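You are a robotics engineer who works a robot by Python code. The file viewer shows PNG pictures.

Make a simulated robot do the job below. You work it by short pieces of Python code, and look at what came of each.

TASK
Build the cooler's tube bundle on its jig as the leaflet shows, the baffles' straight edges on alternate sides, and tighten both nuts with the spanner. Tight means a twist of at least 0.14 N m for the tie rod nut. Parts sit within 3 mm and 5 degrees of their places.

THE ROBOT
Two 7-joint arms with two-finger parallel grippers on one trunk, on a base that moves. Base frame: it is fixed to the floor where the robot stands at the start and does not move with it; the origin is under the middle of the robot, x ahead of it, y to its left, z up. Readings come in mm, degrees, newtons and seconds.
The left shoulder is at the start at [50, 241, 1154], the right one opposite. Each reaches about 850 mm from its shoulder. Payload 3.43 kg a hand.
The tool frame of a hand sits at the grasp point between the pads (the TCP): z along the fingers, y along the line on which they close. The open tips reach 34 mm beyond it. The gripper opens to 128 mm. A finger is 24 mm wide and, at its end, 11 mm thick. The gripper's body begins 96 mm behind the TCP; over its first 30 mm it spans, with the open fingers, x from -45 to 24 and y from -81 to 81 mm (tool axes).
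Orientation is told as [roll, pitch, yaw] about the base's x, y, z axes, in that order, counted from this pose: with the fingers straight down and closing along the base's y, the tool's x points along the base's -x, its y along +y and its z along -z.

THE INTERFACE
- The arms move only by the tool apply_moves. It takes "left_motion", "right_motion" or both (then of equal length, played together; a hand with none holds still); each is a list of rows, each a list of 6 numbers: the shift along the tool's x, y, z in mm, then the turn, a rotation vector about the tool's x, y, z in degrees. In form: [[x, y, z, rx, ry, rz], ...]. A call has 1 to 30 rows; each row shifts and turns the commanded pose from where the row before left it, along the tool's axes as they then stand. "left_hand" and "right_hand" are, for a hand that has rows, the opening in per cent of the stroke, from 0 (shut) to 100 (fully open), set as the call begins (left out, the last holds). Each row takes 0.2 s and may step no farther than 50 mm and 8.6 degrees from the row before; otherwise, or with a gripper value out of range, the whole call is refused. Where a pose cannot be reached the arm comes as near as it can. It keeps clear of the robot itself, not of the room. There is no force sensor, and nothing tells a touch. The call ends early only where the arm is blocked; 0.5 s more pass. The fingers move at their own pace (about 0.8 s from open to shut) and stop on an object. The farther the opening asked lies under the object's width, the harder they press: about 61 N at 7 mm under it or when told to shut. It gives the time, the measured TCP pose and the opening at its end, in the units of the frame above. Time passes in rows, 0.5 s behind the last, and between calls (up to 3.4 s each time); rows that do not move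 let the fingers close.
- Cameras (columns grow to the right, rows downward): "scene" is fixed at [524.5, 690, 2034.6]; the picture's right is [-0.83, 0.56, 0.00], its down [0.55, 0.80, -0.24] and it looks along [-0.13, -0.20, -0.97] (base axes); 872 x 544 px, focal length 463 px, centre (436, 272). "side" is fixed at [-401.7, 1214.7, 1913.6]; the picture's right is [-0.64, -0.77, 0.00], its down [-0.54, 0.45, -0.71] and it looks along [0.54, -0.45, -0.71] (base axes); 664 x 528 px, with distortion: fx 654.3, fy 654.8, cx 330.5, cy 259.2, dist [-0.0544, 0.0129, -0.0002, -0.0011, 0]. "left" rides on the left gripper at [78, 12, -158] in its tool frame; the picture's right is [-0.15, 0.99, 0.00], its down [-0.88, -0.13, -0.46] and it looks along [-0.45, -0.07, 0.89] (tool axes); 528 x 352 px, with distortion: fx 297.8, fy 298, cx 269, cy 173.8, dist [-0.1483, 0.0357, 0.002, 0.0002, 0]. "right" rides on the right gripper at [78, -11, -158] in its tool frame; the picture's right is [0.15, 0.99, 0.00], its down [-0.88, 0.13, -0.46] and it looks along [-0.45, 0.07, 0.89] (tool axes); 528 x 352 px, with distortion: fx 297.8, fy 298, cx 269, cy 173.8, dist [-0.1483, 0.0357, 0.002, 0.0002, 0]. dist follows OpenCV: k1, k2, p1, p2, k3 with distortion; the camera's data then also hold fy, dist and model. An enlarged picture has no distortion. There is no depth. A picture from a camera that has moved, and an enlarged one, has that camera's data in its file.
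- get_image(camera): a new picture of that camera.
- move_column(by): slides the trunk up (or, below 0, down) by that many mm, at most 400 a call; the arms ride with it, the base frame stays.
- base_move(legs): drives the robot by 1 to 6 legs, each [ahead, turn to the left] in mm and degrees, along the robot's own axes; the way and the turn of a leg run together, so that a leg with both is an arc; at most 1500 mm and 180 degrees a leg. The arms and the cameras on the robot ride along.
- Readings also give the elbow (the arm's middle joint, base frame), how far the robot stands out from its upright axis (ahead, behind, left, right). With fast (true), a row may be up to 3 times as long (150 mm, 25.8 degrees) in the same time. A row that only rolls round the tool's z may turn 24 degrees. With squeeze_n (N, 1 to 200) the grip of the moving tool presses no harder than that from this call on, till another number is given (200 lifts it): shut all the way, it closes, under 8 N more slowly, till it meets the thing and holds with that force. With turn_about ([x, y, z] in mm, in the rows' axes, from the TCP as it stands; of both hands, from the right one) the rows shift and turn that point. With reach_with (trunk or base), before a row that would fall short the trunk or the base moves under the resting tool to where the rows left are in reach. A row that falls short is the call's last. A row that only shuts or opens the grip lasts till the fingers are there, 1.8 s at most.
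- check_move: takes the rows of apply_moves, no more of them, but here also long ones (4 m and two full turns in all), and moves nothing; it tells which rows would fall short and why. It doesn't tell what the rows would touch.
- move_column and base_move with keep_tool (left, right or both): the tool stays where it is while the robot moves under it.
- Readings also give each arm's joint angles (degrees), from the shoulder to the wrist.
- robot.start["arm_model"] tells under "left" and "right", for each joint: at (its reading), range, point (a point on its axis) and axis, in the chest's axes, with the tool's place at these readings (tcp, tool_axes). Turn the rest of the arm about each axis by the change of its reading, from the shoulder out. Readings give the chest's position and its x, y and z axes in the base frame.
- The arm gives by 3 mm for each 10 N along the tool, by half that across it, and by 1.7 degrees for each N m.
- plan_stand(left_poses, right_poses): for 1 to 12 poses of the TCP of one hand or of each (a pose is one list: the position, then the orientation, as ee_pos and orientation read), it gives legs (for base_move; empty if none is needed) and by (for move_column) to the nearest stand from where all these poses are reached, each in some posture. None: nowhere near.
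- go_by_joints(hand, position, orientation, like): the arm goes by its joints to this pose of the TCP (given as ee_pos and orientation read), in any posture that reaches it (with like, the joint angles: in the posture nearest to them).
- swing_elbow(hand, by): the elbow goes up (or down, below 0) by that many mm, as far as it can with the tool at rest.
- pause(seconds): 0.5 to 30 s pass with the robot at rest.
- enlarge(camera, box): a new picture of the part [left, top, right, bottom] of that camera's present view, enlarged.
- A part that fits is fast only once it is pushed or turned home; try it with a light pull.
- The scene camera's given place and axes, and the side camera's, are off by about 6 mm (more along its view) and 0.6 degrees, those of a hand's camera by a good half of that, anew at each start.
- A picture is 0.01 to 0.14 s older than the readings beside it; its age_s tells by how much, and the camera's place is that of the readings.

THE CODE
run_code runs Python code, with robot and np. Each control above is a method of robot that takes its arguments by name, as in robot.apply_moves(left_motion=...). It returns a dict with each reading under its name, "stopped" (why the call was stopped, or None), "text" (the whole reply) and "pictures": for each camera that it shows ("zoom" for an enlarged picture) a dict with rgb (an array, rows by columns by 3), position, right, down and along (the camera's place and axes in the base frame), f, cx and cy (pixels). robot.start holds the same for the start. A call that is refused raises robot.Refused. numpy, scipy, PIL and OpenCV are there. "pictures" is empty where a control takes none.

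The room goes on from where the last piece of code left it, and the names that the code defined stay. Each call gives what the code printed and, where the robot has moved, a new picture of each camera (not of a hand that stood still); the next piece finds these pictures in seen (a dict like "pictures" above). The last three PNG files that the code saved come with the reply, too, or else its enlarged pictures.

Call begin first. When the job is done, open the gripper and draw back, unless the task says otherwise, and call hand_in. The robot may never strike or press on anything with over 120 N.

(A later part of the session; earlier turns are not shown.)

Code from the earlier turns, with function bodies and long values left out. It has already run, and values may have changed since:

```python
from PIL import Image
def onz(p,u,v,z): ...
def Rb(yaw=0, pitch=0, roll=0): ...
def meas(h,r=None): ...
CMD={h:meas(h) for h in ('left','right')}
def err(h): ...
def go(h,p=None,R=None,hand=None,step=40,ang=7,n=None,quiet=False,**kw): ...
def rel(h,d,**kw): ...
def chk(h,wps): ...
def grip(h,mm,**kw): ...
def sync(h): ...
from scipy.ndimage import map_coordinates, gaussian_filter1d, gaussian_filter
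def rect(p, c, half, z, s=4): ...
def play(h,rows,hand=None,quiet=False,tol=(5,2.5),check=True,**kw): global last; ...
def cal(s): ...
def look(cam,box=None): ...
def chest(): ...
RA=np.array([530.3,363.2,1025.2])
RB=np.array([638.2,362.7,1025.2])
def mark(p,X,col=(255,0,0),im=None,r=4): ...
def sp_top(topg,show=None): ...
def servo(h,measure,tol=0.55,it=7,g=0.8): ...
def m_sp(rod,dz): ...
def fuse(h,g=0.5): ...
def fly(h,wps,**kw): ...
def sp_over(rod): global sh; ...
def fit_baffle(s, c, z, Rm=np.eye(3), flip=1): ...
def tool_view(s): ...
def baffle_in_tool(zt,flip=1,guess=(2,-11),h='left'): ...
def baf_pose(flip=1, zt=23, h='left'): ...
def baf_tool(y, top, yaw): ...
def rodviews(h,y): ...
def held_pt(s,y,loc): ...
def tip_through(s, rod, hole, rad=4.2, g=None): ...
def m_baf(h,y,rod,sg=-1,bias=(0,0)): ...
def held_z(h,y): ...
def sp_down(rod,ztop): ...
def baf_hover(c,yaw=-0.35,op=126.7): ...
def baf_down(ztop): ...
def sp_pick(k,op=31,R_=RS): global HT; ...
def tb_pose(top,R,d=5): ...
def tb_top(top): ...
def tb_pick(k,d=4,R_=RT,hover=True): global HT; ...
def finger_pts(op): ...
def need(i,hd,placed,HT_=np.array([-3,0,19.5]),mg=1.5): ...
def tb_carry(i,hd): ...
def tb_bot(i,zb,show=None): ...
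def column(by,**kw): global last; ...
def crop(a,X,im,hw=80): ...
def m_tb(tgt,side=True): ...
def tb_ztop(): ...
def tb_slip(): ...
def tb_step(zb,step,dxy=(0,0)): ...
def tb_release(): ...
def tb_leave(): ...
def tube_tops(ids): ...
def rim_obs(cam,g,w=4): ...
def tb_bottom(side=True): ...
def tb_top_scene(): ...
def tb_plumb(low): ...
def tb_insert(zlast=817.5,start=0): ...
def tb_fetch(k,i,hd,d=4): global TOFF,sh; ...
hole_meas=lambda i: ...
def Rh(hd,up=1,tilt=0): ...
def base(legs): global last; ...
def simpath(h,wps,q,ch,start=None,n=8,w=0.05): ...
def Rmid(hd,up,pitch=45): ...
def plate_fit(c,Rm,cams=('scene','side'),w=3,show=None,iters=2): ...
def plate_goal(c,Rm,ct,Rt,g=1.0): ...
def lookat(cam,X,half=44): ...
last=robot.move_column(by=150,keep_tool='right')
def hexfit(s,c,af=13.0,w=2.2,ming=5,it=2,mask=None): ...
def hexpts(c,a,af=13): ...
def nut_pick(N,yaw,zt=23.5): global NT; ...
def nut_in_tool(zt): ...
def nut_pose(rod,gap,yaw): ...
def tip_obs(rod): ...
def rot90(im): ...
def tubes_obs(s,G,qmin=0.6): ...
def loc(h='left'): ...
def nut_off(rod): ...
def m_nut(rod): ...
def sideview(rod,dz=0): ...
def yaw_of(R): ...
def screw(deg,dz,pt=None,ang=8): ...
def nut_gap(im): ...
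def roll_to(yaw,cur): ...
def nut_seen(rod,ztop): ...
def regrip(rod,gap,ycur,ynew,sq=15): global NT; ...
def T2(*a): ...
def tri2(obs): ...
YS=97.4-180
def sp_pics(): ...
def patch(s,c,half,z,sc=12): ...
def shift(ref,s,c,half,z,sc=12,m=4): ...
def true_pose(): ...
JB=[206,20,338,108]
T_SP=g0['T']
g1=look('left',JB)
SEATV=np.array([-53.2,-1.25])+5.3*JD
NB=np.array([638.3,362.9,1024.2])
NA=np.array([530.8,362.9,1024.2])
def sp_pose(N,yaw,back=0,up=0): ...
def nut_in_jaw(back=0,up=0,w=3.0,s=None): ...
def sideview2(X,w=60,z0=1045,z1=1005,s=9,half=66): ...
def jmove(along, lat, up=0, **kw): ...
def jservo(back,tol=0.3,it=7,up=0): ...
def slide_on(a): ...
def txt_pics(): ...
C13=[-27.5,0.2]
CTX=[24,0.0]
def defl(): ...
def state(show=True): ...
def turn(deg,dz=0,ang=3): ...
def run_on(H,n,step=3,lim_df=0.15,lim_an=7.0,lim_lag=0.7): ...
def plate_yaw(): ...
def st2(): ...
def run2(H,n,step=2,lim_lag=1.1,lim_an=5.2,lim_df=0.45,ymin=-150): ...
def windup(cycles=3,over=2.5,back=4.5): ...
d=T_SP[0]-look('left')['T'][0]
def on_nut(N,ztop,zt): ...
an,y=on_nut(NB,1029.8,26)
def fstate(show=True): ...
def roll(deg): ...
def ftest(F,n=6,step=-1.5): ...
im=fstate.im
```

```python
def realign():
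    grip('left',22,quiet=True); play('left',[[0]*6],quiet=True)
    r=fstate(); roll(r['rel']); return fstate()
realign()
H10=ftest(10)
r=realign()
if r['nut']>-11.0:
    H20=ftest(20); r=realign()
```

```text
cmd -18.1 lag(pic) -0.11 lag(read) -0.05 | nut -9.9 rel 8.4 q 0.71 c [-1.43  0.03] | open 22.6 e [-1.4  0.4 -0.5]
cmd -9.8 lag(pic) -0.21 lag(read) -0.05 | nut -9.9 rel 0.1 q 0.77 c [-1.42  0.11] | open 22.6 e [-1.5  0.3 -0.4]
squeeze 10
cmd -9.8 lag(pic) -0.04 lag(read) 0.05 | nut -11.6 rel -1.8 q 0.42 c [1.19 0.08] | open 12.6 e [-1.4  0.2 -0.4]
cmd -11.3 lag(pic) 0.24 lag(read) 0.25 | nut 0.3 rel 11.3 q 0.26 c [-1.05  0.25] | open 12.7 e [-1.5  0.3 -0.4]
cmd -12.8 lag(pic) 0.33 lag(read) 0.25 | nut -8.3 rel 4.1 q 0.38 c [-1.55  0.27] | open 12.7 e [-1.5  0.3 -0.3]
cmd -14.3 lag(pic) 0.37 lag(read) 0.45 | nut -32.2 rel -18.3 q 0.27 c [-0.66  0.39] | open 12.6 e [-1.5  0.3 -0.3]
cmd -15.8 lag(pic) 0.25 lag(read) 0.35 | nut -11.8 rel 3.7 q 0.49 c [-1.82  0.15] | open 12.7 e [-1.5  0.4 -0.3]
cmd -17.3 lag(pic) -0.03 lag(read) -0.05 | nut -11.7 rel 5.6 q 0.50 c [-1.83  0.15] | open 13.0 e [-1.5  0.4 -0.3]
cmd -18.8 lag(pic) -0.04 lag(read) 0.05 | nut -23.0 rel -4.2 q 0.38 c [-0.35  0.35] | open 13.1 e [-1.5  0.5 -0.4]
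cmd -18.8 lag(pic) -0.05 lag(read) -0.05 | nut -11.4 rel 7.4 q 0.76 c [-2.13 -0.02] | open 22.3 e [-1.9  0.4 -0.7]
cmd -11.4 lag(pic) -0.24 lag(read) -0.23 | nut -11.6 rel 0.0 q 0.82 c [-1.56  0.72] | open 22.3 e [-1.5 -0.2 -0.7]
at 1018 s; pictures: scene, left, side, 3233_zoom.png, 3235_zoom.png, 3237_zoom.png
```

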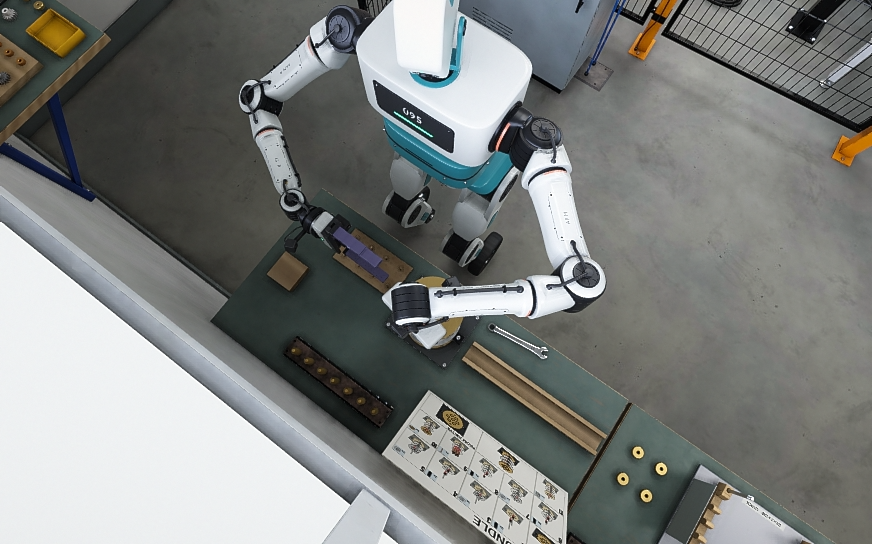

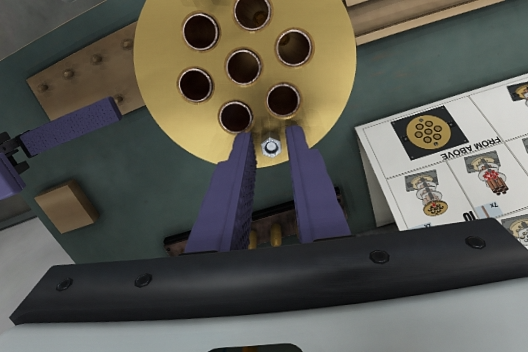

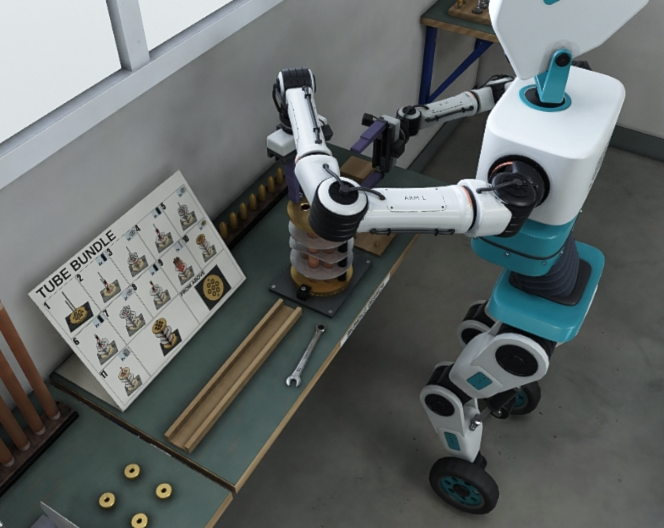

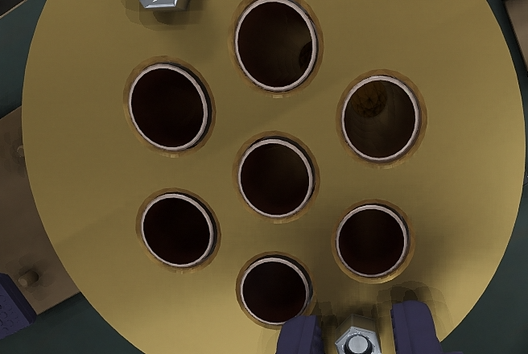

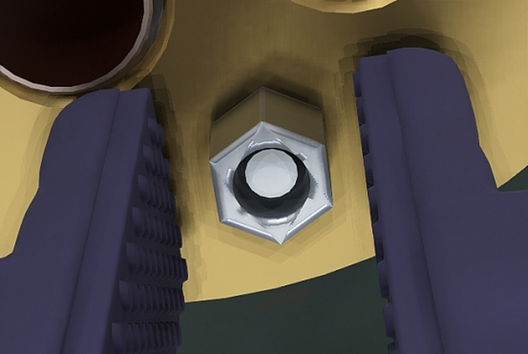

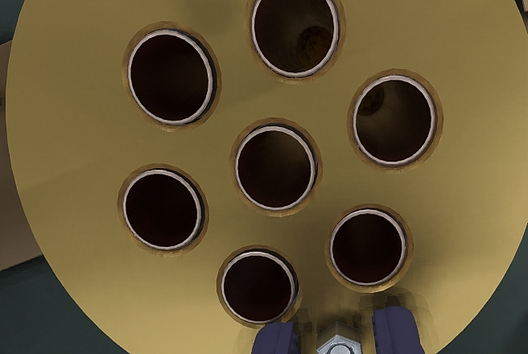

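```python
an,y=on_nut(NB,1029.8,25)
grip('left',0,squeeze_n=10,quiet=True); play('left',[[0]*6],quiet=True)
def tipz():
    im=sideview(RB); g=im.astype(float); col=g[:,90:150].mean(1); 
    d=np.abs(np.diff(gaussian_filter1d(col.sum(1),1.5))); dark=col.sum(1)<200
    j=np.where(dark[:335])[0].max(); 
    colp=g[:,400:440].mean(1); dp=np.diff(gaussian_filter1d(colp[:,0]-colp[:,2],1.5)); jp=325+dp[325:355].argmax()
    return (jp-j)/12
z0=CMD['left'][0][2]; print('start',last['left_opening'],tipz(),err('left')[0].round(1))
for k in range(1,11):
    rel('left',[0,0,1.0],n=1,quiet=True,tol=(14,4)); t=tipz(); print(k,'tip above plate %.2f'%t,err('left')[0].round(1),last['left_opening'])
    if t>7: break
Image.fromarray(sideview(RB)).save('a.png')
```

```text
[ -1.07   1.02 -26.3 ] -11.6 12.42 0.83
   [ -0.61  -0.07 -25.51] -11.8 12.43 0.81
   [ -0.01  -0.93 -25.58] -11.6 12.44 0.83
   [ -0.02   0.29 -24.06] -11.8 12.38 0.83
   [ -0.13  -0.01 -24.38] -11.7 12.37 0.84
start 12.6 3.6666666666666665 [ 0.3 -0.4  0.8]
1 tip above plate 3.67 [ 0.4 -0.4 -0.2] 12.6
2 tip above plate 3.67 [ 0.4 -0.4 -1.2] 12.6
3 tip above plate 3.67 [ 0.4 -0.4 -2.2] 12.6
4 tip above plate 3.67 [ 0.4 -0.4 -3.2] 12.6
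5 tip above plate 3.75 [ 0.4 -0.4 -4.1] 12.6
6 tip above plate 4.17 [ 0.7 -0.2 -3.9] 12.6
7 tip above plate 9.00 [ 0.8 -0.3 -1.7] 12.6
at 1025 s; pictures: scene, left, side, a.png
```

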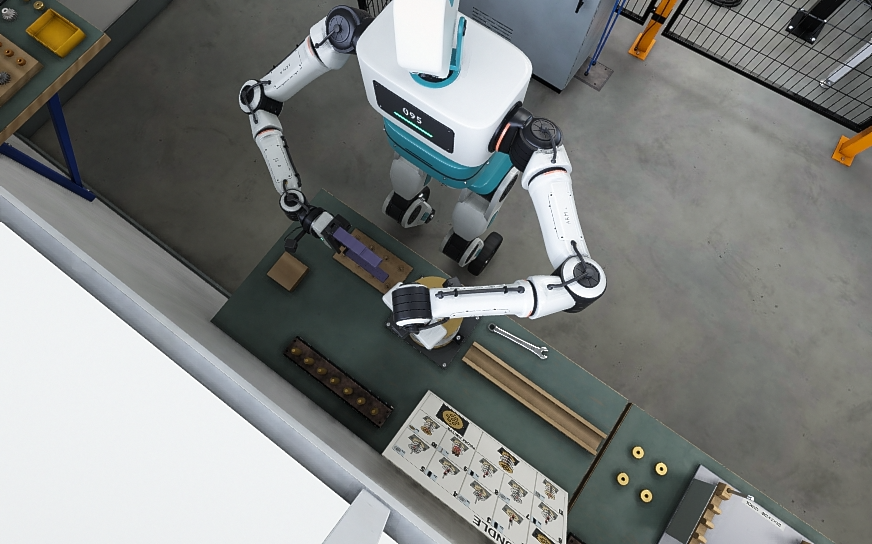

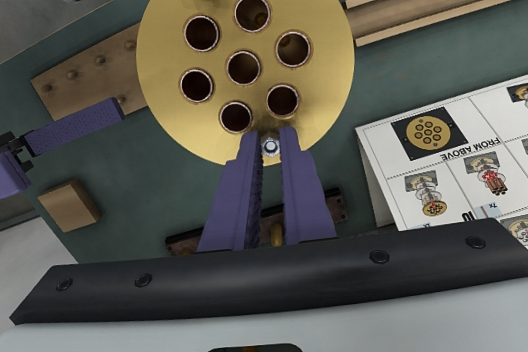

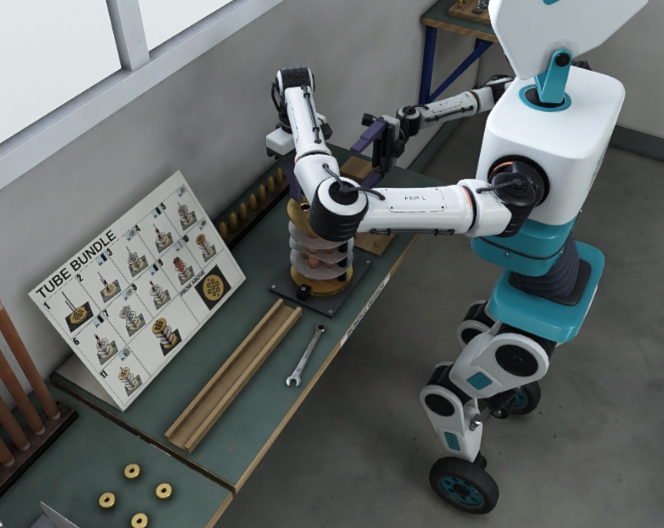

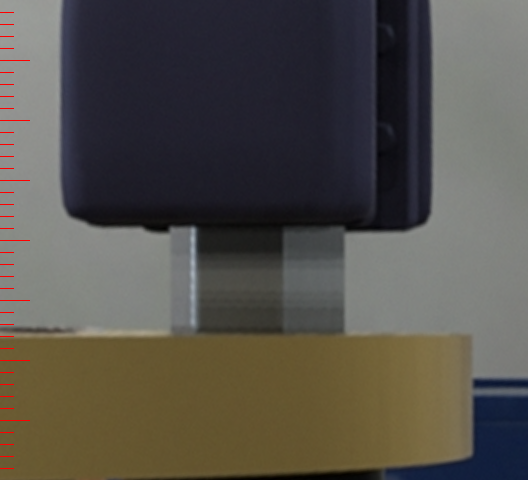

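```python
grip('left',22,quiet=True,tol=(9,4)); play('left',[[0]*6],quiet=True,tol=(9,4)); sync('left')
an,y=on_nut(NB,1029.8,25.5)
def qtest(F,deg=-9):
    r0=fstate(); 
    if abs(r0['rel'])>0.6: roll(r0['rel']); r0=fstate()
    grip('left',0,squeeze_n=F,quiet=True); play('left',[[0]*6],quiet=True); o0=last['left_opening']
    play('left',[[0,0,0,0,0,-deg/4]]*4,quiet=True,check=False,tol=(7,4)); o1=last['left_opening']; r1=fstate()
    grip('left',22,quiet=True); play('left',[[0]*6],quiet=True); r2=fstate()
    print('F',F,'opening',o0,'->',o1,'nut turned %.1f of %.1f'%(r2['nut']-r0['nut'],deg)); return r2['nut']-r0['nut']
d15=qtest(15)
```

```text
[  0.52  -0.59 -31.56] -11.5 12.42 0.84
   [ -1.16   0.04 -27.11] -11.6 12.44 0.81
   [ -0.49   0.61 -26.31] -11.6 12.46 0.84
   [  1.44  -0.13 -26.43] -11.8 12.47 0.83
   [  0.11   0.54 -24.76] -11.6 12.42 0.83
cmd -11.5 lag(pic) -0.06 lag(read) 0.00 | nut -11.6 rel -0.1 q 0.83 c [ 0.15 -0.88] | open 22.8 e [ 1.3 -1.2  0.2]
cmd -20.5 lag(pic) 0.03 lag(read) 0.00 | nut -12.5 rel 7.9 q 0.68 c [-0.11  0.08] | open 13.0 e [-0.2 -2.3 -2.2]
cmd -20.5 lag(pic) -0.01 lag(read) 0.00 | nut -12.1 rel 8.4 q 0.73 c [0.42 0.11] | open 22.2 e [-0.5 -1.2  0.4]
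F 15 opening 12.7 -> 13.0 nut turned -0.4 of -9.0
at 1034 s; pictures: scene, left, side, 3306_zoom.png, 3309_zoom.png, 3311_zoom.png
```

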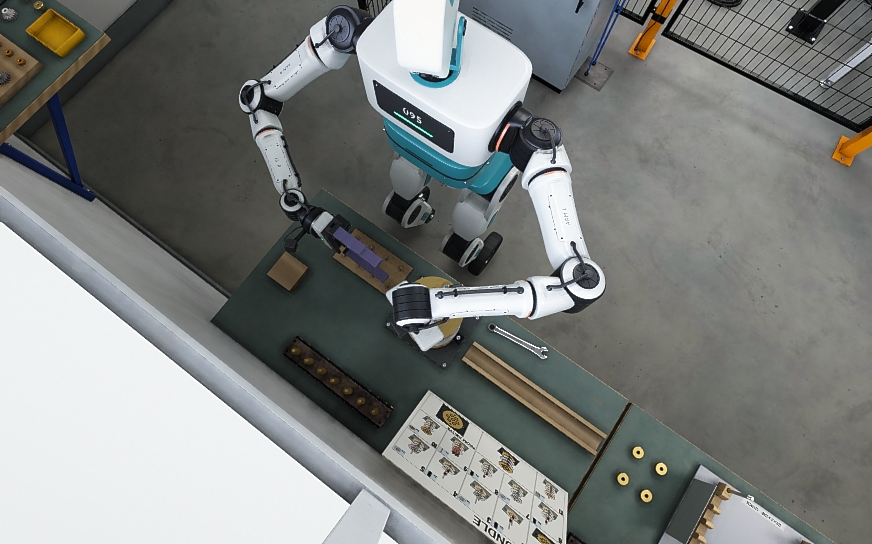

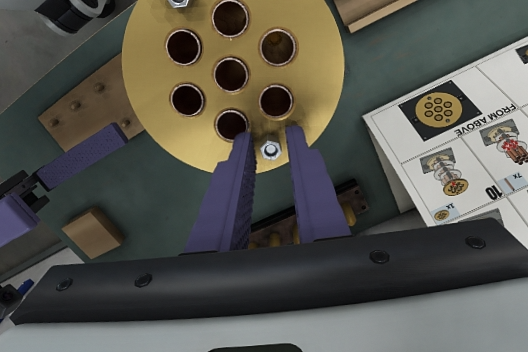

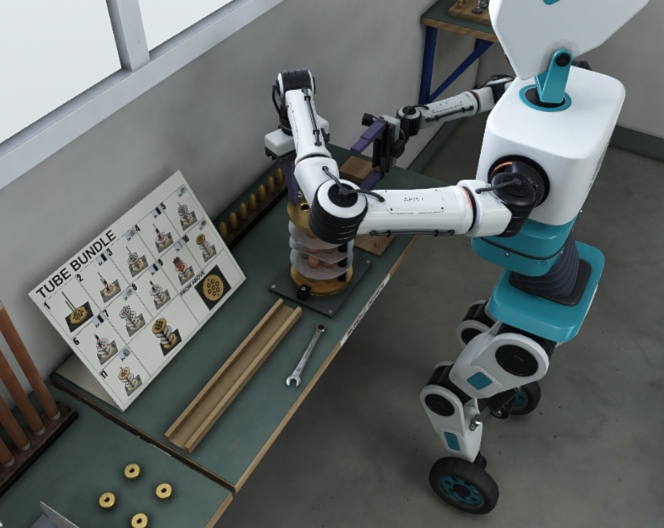

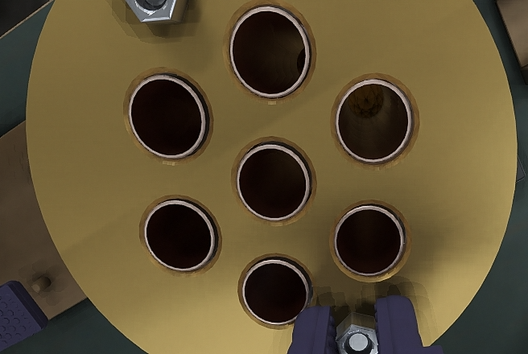

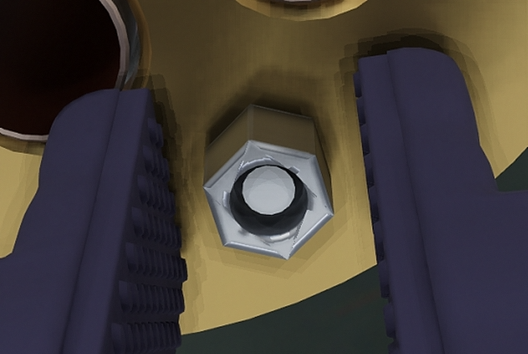

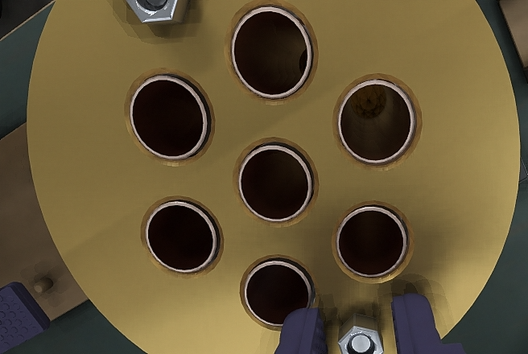

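```python
d30=qtest(30)
```

```text
cmd -20.5 lag(pic) -0.01 lag(read) 0.00 | nut -12.1 rel 8.4 q 0.73 c [0.42 0.11] | open 22.2 e [-0.5 -1.2  0.4]
cmd -12.1 lag(pic) 0.03 lag(read) 0.06 | nut -11.9 rel 0.1 q 0.84 c [-0.07 -0.11] | open 22.2 e [-0.5 -1.6 -0.5]
cmd -21.1 lag(pic) 0.56 lag(read) 0.46 | nut -19.2 rel 1.3 q 0.68 c [0.34 0.03] | open 12.2 e [-0.6 -1.8 -0.5]
cmd -21.1 lag(pic) -0.19 lag(read) -0.14 | nut -20.5 rel 0.7 q 0.82 c [0.58 1.12] | open 22.3 e [-0.4 -2.8  0.2]
F 30 opening 12.2 -> 12.2 nut turned -8.6 of -9.0
at 1038 s; pictures: scene, side, 3325_zoom.png, 3328_zoom.png, 3330_zoom.png
```

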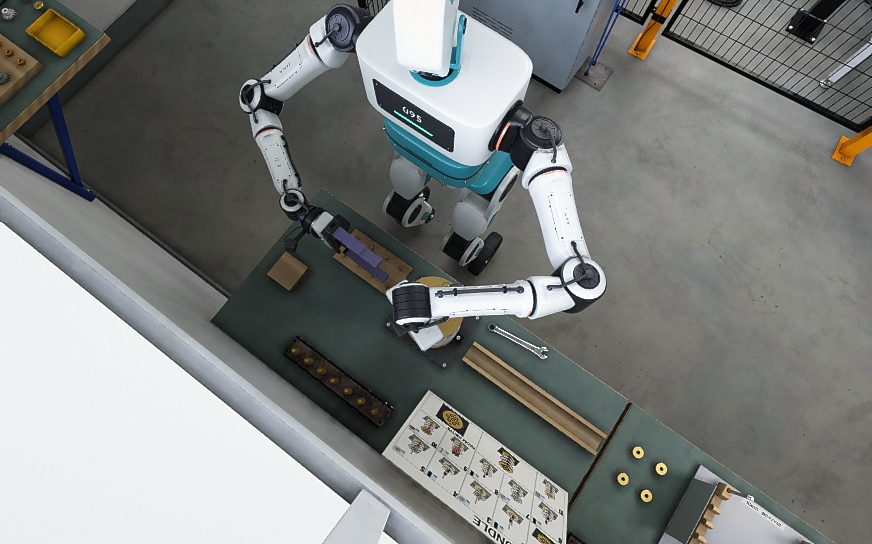

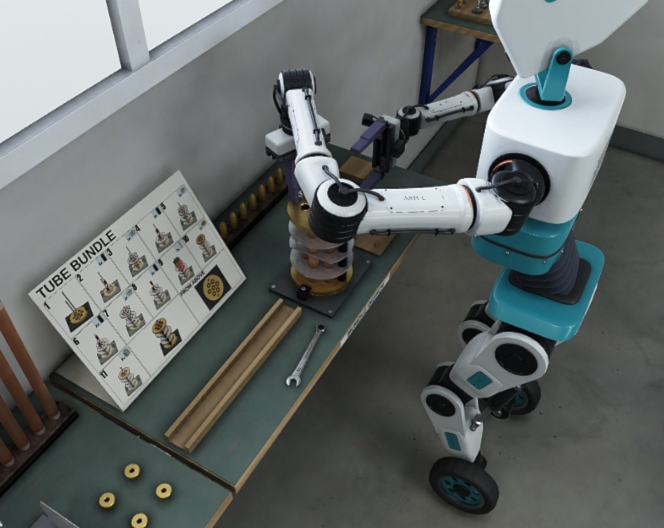

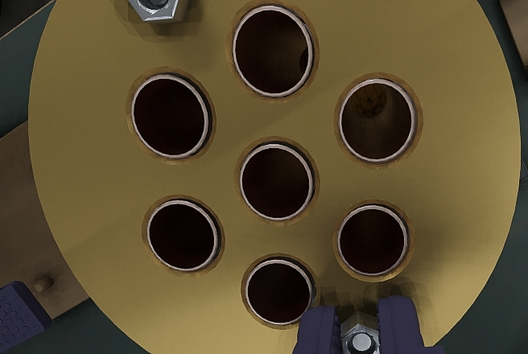

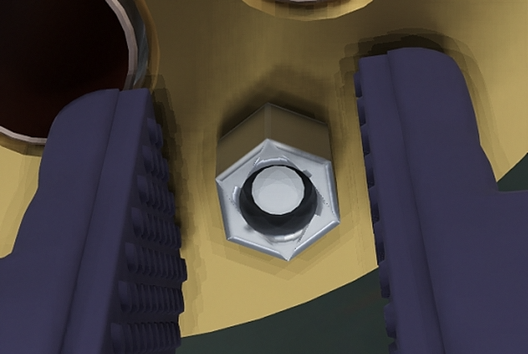

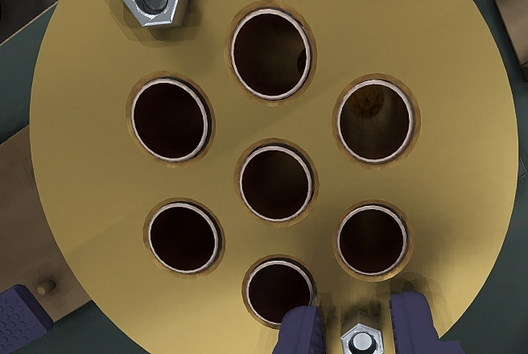

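```python
rel('left',[0,0,40],step=10); sync('left')
fly('left',[([560,490,1095],Rb(-20)),([520,530,1080],Rb(-50)),([505,570,1000],Rb(YS)),([494.5,592.5,880],Rb(YS))],step=25,hand=30/128*100)
go('left',[494.5,592.5,848],step=10)
t,d1,d2,dz,v=true_pose(); print(t,d1,d2,dz,v)
s=look('left',[170,0,370,200]); print(s['T'][0],yaw_of(s['T'][1]))
Image.fromarray(rect(s,[493,615],(25,60),804.8,s=8)).save('a.png')
```

```text
left cmd [ 638.   365.1 1094.4] err [-0.6 -1.9 -0.6] [ 0.  -0.3 -0. ] open 22.3 q [104, 46, -83, 92, 101, -106, 27] chest z 1180.3 
left cmd [494.5 592.5 880. ] err [-1.5 -0.4  2.9] [0.1 0.2 0.2] open 30.3 q [82, 94, -93, 112, 86, -79, -64] chest z 1177.2 
left cmd [494.5 592.5 848. ] err [ 0.6  1.4 -0.4] [0.  0.  0.1] open 30.3 q [78, 92, -96, 110, 84, -73, -63] chest z 1177.2 
[495.   593.67 847.37] [-2.55  0.52] [-2.06  0.55] -0.1296569591146124 (0.9494356513023376, 0.9507156014442444)
[495.   593.67 847.37] -82.39518352309696
at 1046 s; pictures: scene, left, side, a.png
```

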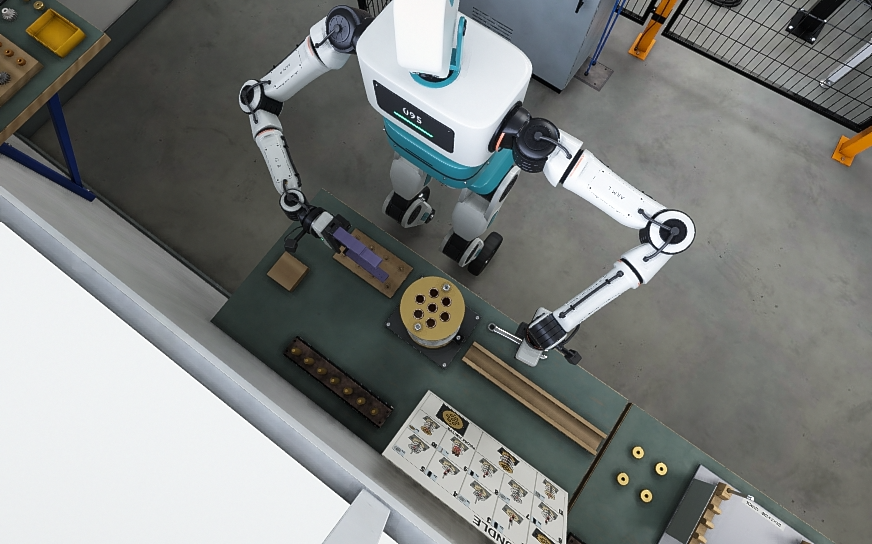

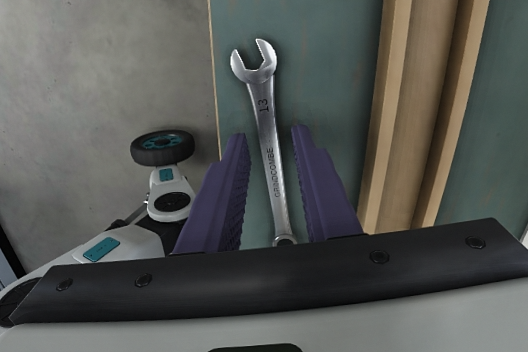

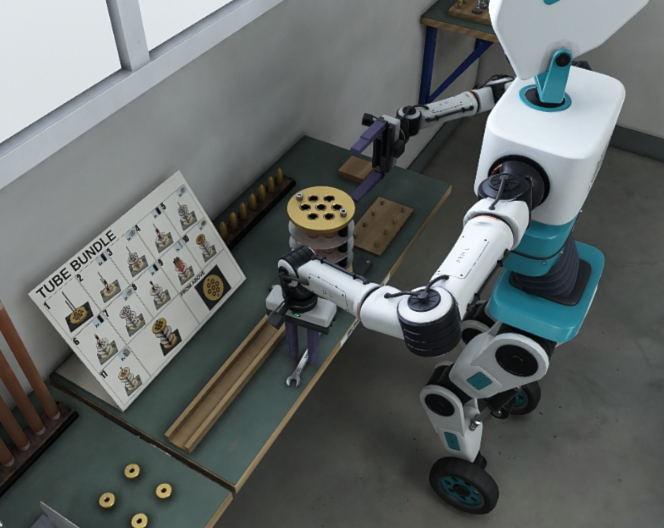

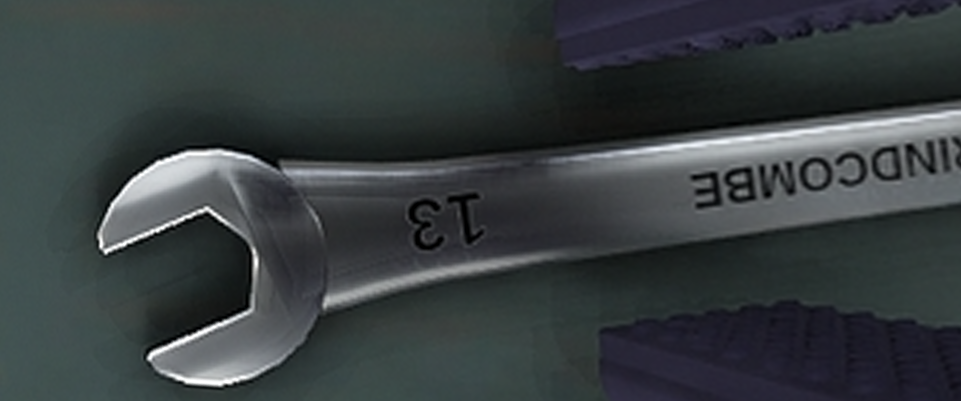

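```python
rel('left',[-1.7,0,-8],step=4,quiet=True)
for k in range(4):
    t,d1,d2,dz,v=true_pose(); zt=t[2]+dz; off=np.array([495.5+d2[0]-t[0],593.3+d2[1]-t[1]]); print(t.round(2),off.round(2),round(zt,2))
    if zt<834.1: break
    rel('left',[0.6*off[0],0.5*off[1],max(833.5-zt,-4)],n=2,quiet=True)
grip('left',0,squeeze_n=45); play('left',[[0]*6],quiet=True)
T_SP2=look('left')['T']
rel('left',[0,0,30],step=6)
g2=look('left',JB); print(defl())
Image.fromarray(np.hstack([rect(tool_view(g),[-50,0],(32,24),-29.1,s=12) for g in (g1,g2)])).save('a.png')
```

```text
[491.95 593.41 839.67] [ 1.05 -0.04] 838.98
[494.16 592.35 835.03] [-0.6   1.09] 835.27
[492.95 593.75 834.92] [-0.18  0.06] 834.25
[492.92 593.74 834.42] [-0.28  0.06] 833.81
left cmd [493.  593.1 833.5] err [-0.1 -1.4  0.7] [-0.1 -0.  -0.1] open 13.5 q [76, 92, -97, 110, 83, -71, -63] chest z 1177.2 
left cmd [493.  593.1 863.5] err [-0.1 -1.8 -0.3] [-0.1  0.2  0. ] open 13.4 q [78, 93, -94, 111, 85, -76, -63] chest z 1177.2 
(np.float32(0.14756481), array([ 0.63, -0.05], dtype=float32), array([0.59, 0.08], dtype=float32), 0.810974657535553)
at 1052 s; pictures: scene, left, side, a.png
```

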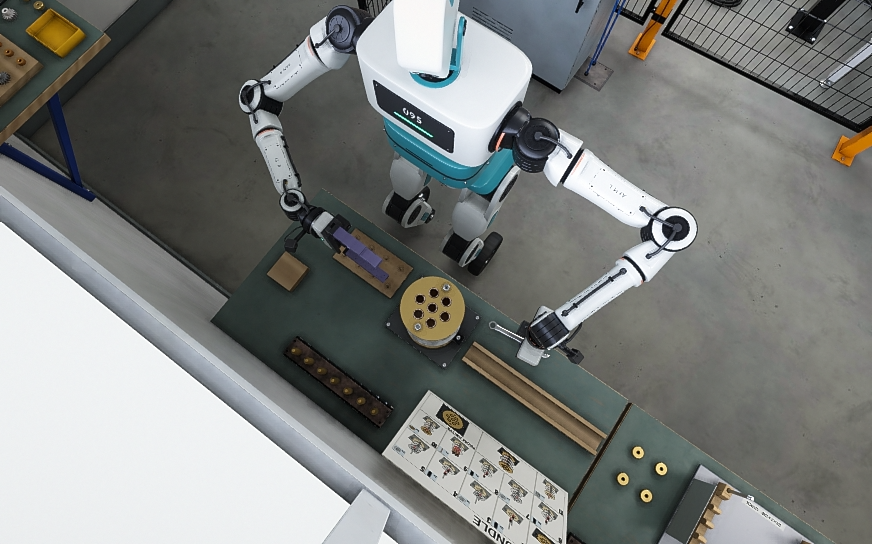

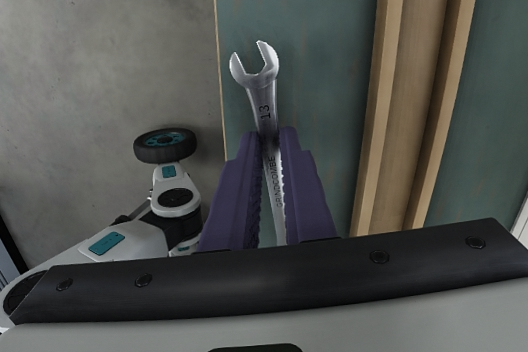

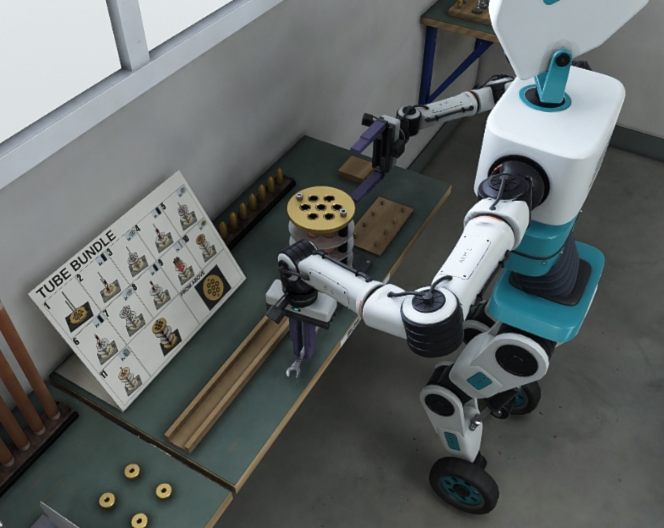

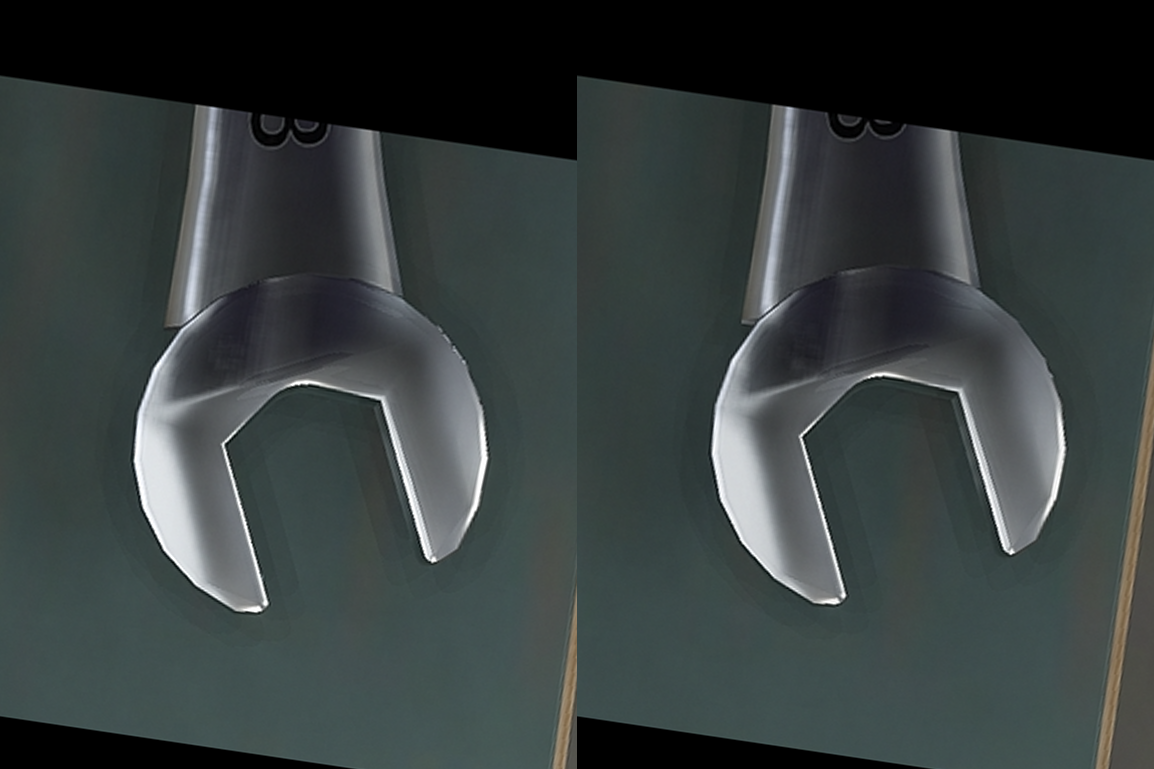

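```python
SEATV=SEATV+[0.65,-0.1]; SEAT=np.array([-SEATV[0],SEATV[1],31.6])
ta,tb=txt_pics(); R13=patch(ta,C13,(6.5,5.5),-29.2,sc=14); RTX=patch(tb,CTX,(14,3.0),-28.9,sc=14)
sc=look('scene')
for px in [(410,160),(440,178),(470,190),(425,150)]:
    print(px,[onz(sc,*px,z)[:2].round() for z in (950,1024,1100)])
p,R=sp_pose(NA,-70.3,back=18,up=30)
fly('left',[([505,560,1000],None),([520,530,1030],None)],step=25)
fly('left',[([540,525,1095],None),([p[0],p[1],1095],R)],step=25)
go('left',p,R,step=12); fuse('left')
wps=[sp_pose(NA,y) for y in (-70,-100,-130,-160,-180)]
chk('left',wps); simpath('left',wps,np.array(last['left_joint angles']),chest(),n=4)
print(np.round(nut_in_jaw(17,30,w=4),2))
Image.fromarray(nut_in_jaw.im).save('a.png')
```

```text
(410, 160) [array([293.,  85.]), array([322., 111.]), array([352., 138.])]
(440, 178) [array([290., 177.]), array([319., 197.]), array([349., 218.])]
(470, 190) [array([273., 258.]), array([303., 273.]), array([335., 288.])]
(425, 150) [array([248., 100.]), array([280., 125.]), array([313., 151.])]
left cmd [ 520.  530. 1030.] err [ 0.6  0.8 -0. ] [-0.1  0.2  0. ] open 13.4 q [91, 84, -74, 114, 97, -106, -51] chest z 1177.2 
left cmd [ 563.2  294.8 1095. ] err [ 0.6  0.3 -0.7] [-0.1  0.1  0.1] open 13.4 q [109, 44, -85, 108, 109, -103, -3] chest z 1177.7 
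left cmd [ 563.2  294.8 1085.8] err [-0.3 -1.  -0.6] [-0.1  0.1 -0. ] open 13.4 q [108, 44, -85, 109, 108, -102, -3] chest z 1177.7 
every row is in reach
   [ 553.  310. 1056.] err 0.0 margin 14 min j6 99 [106, 48, -87, 114, 106, -99, -2] elbow [ 424.  576. 1239.]
   [ 524.  306. 1056.] err 0.0 margin 15 min j6 99 [104, 50, -84, 120, 107, -100, -27] elbow [ 419.  581. 1234.]
   [ 496.  317. 1056.] err 0.0 margin 14 min j6 100 [103, 54, -80, 126, 109, -101, -54] elbow [ 405.  596. 1226.]
   [ 478.  341. 1056.] err 0.0 margin 12 min j6 102 [101, 59, -77, 130, 110, -103, -86] elbow [ 381.  615. 1216.]
   [ 473.  360. 1056.] err 0.0 margin 10 min j6 104 [100, 63, -75, 131, 110, -105, -109] elbow [ 363.  627. 1209.]
[18.66 -0.84  0.34 12.83  1.  ]
at 1058 s; pictures: scene, left, side, a.png
```

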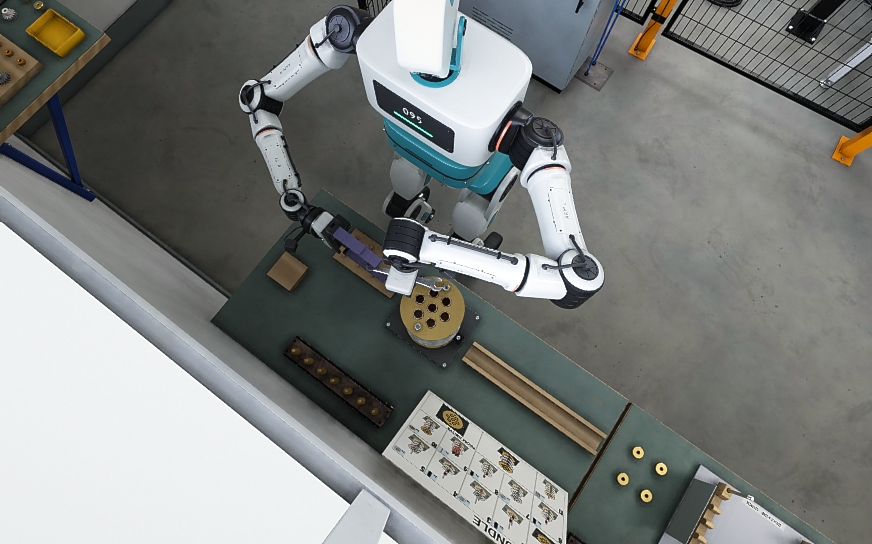

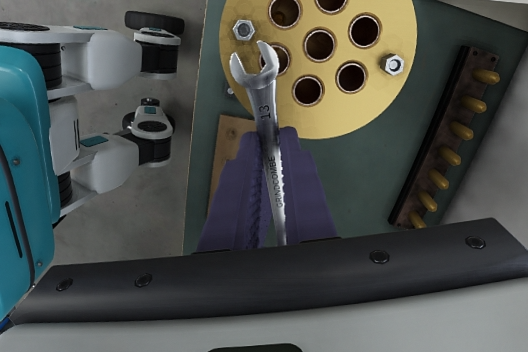

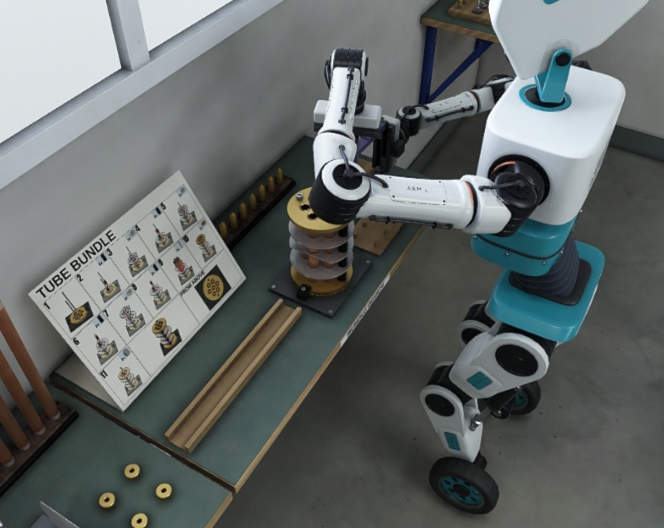

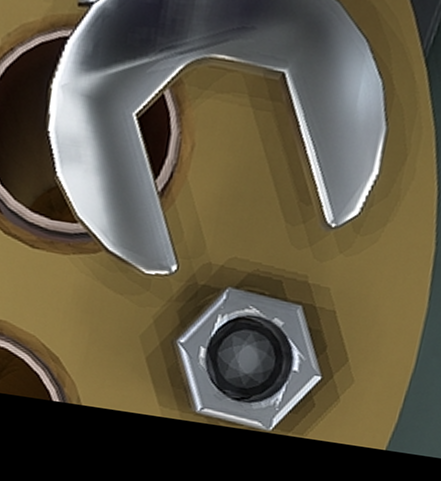

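```python
print('shift in grip',defl())
rp=look('right')['rgb']
p,R=sp_pose(NA,-70.3,back=18,up=12); go('left',p,R,step=8)
rel('right',[-2,-62,0],step=15); fuse('right')
p,R=sp_pose(NA,-70.3,back=18,up=0); go('left',p,R,step=6)
jservo(17,tol=0.8); jmove(3,0); jservo(14)
Image.fromarray(np.rot90(rp,-1).copy()).save('c.png')
Image.fromarray(nut_in_jaw.im).save('a.png'); Image.fromarray(sideview(RA)).save('b.png')
```

```text
shift in grip (np.float32(-0.06011218), array([0.03, 0.03], dtype=float32), array([ 0.03, -0.02], dtype=float32), 0.814772367477417)
left cmd [ 563.2  294.8 1067.8] err [1.  0.2 0.2] [-0.1  0.1 -0. ] open 13.4 q [106, 45, -86, 110, 106, -100, -3] chest z 1177.7 
right cmd [ 577.5  126.5 1006.8] err [-0.9  0.7 -0.2] [ 0.1 -0.1 -0.2] open 128.1 q [44, 46, -63, 106, -31, 36, -1] chest z 1177.7 
left cmd [ 563.2  294.8 1055.8] err [ 1.1  0.3 -0.5] [-0.1  0.1 -0. ] open 13.4 q [105, 45, -87, 111, 105, -99, -2] chest z 1177.7 
  along 18.23 lat 0.23 ang 0.4 af 12.85 q 1.00
  along 17.14 lat 0.48 ang 0.5 af 12.81 q 0.99
  along 15.03 lat 0.51 ang 0.5 af 12.82 q 1.00
  along 14.03 lat -0.45 ang 0.4 af 12.85 q 1.00
  along 14.04 lat -0.49 ang 0.3 af 12.84 q 1.00
  along 13.23 lat 0.46 ang 0.2 af 12.85 q 1.00
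  along 14.07 lat -0.44 ang 0.4 af 12.82 q 1.00
  along 14.12 lat -0.41 ang 0.4 af 12.81 q 1.00
  along 14.14 lat -0.39 ang 0.3 af 12.81 q 1.00
at 1066 s; pictures: scene, right, left, side, c.png, a.png, b.png
```

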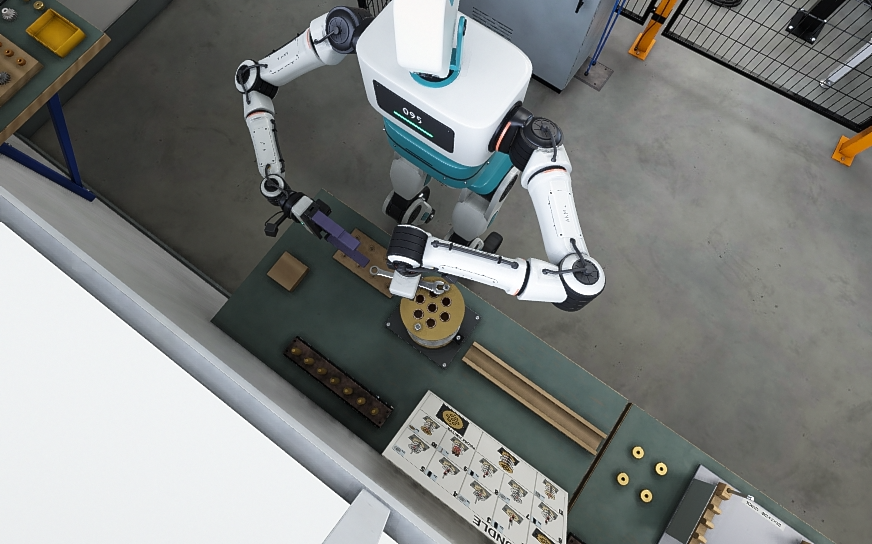

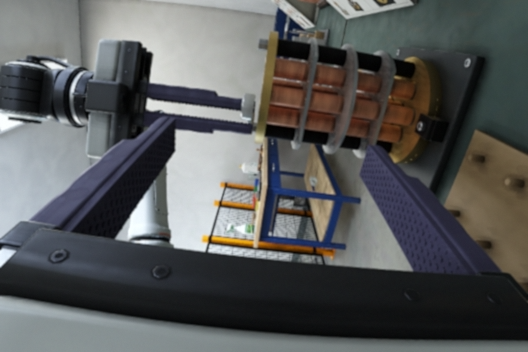

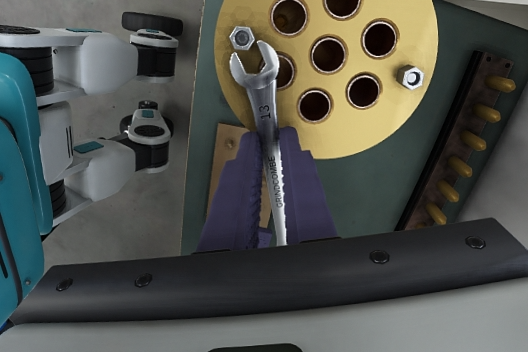

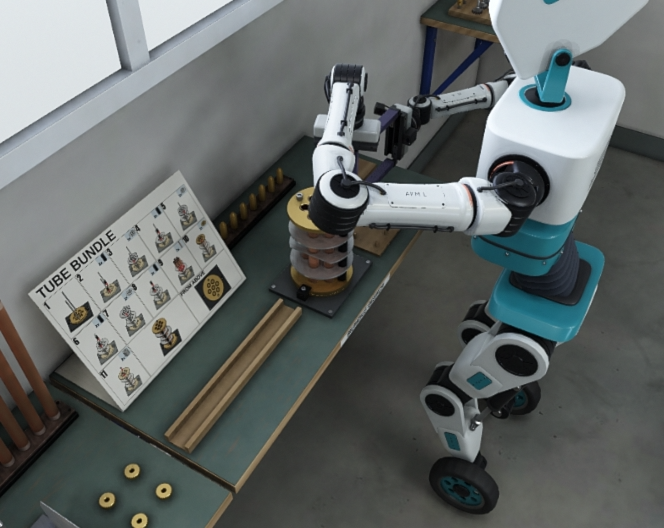

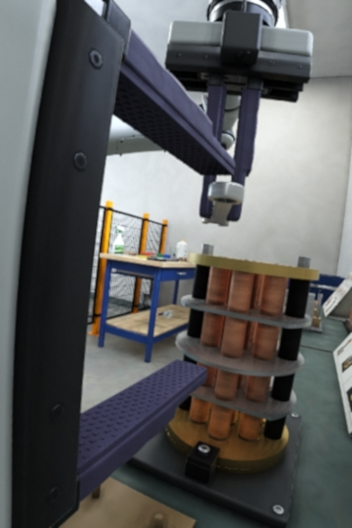

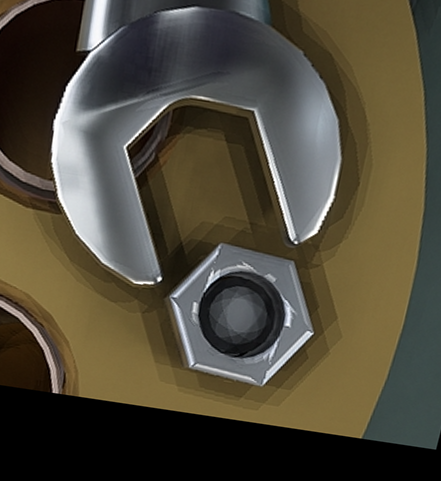

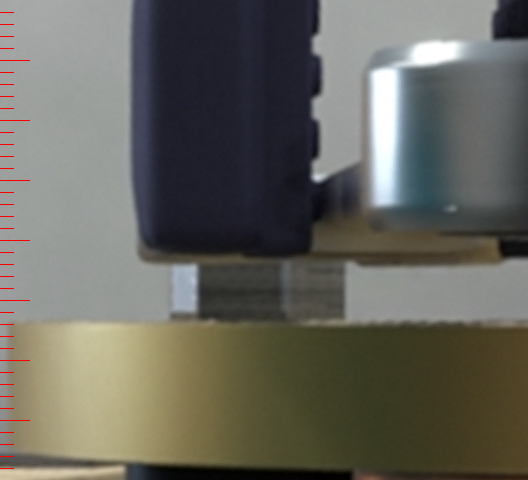

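```python
jmove(0,0,-0.8)
a,l,an,af,q=nut_in_jaw(14,0); print(a,l,af)
a=slide_on(a)
HA=[st2()]
Image.fromarray(nut_in_jaw.im).save('a.png'); Image.fromarray(sideview(RA)).save('b.png')
```

```text
14.217276741596498 0.6060310508027849 12.81612167960505
  along 13.25 lat 0.51 ang 0.0 af 12.85 q 1.00 [ 1.3 -1.2  0.4]
  along 11.00 lat -0.40 ang -20.8 af 12.88 q 0.98 [ 1.5 -3.5  2.1]
left cmd [ 555.8  306.7 1055. ] err [ 3.  -5.   0.5] [-1.1 -0.4 -0.1] open 13.4 q [105, 48, -86, 113, 105, -99, -3] chest z 1177.3 
turn about the tool's z of: [170.0, -180.0]
trunk travel left (down, up): [-349.0, 52.0]
robot x, y, heading: [110.4, 169.6, 19.7]
stands out: [515.0, 280.0, 516.0, 523.0]
chest position: [108.9, 163.9, 1177.3]
chest axes: [[0.9414, 0.3373, -0.0004], [-0.3373, 0.9414, 0.0017], [0.001, -0.0015, 1.0]]
Traceback (most recent call last):
  File "code152", line 3, in <module>
    a=slide_on(a)
  File "code130", line 5, in slide_on
    jmove(st,0); a2,l,an,af,q=nut_in_jaw(a-st,0,w=2.6); print('  along %.2f lat %.2f ang %.1f af %.2f q %.2f'%(a2,l,an,af,q),err('left')[0].round(1))
    ~~~~~^^^^^^
  File "code129", line 3, in jmove
    d=along*JD+lat*JN; return play('left',[[float(-d[0]),float(d[1]),float(-up),0,0,0]],quiet=True,check=False,**kw)
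                              ~~~~^^^^^^^^^^^^^^^^^^^^^^^^^^^^^^^^^^^^^^^^^^^^^^^^^^^^^^^^^^^^^^^^^^^^^^^^^^^^^^^^^^
  File "code17", line 16, in play
    rep(h); print(last['text'][-300:]); CMD[h]=meas(h); raise RuntimeError('stopped/off: '+str(last['stopped']))
                                                        ^^^^^^^^^^^^^^^^^^^^^^^^^^^^^^^^^^^^^^^^^^^^^^^^^^^^^^^^
RuntimeError: stopped/off: None
at 1068 s; pictures: scene, left, side, 3405_zoom.png, 3407_zoom.png, 3409_zoom.png
```

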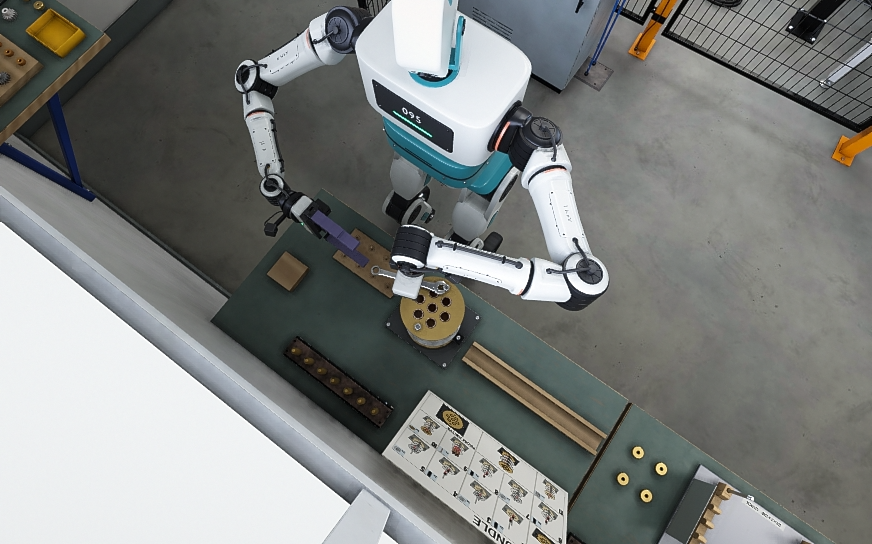

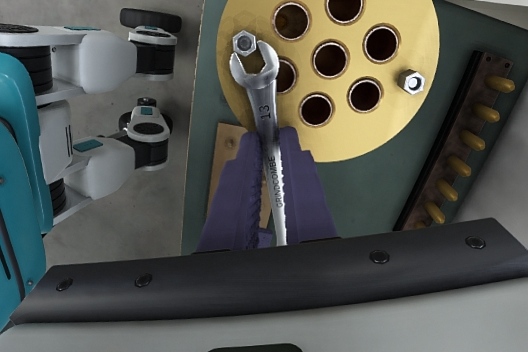

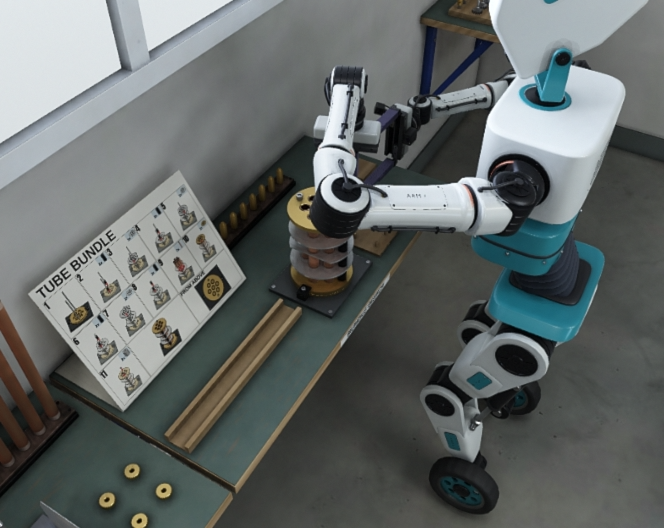

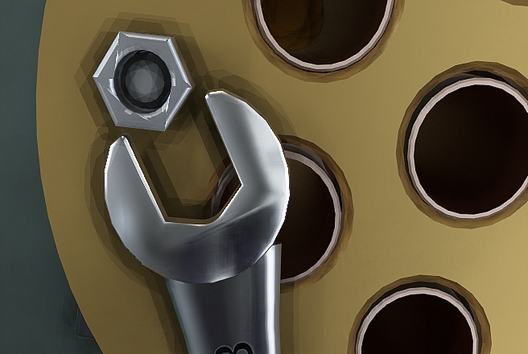

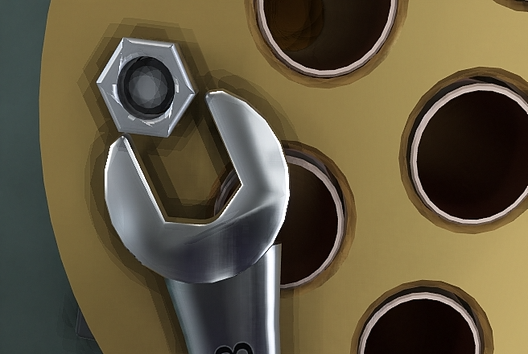

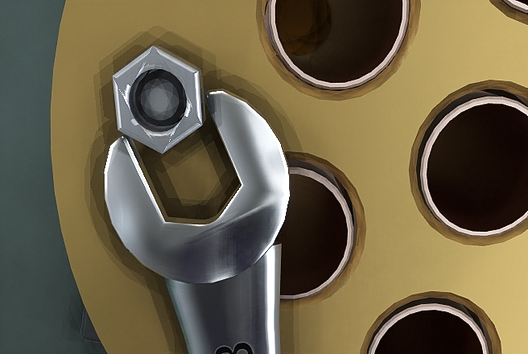

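```python
jmove(-7,0,tol=(9,3)); jmove(-6,0,tol=(9,3)); sync('left')
print(np.round(nut_in_jaw(18,0,w=3.5),2)); print('shift in grip',defl()); print(plate_yaw())
Image.fromarray(nut_in_jaw.im).save('a.png'); Image.fromarray(sideview(RA)).save('b.png')
```

```text
[ 16.95   1.92 -21.27  12.94   1.  ]
shift in grip (np.float32(-0.084717534), array([0.03, 0.04], dtype=float32), array([ 0.02, -0.04], dtype=float32), 0.8188140988349915)
(np.float64(-70.38243844408633), 5)
at 1069 s; pictures: scene, left, side, a.png, b.png
```

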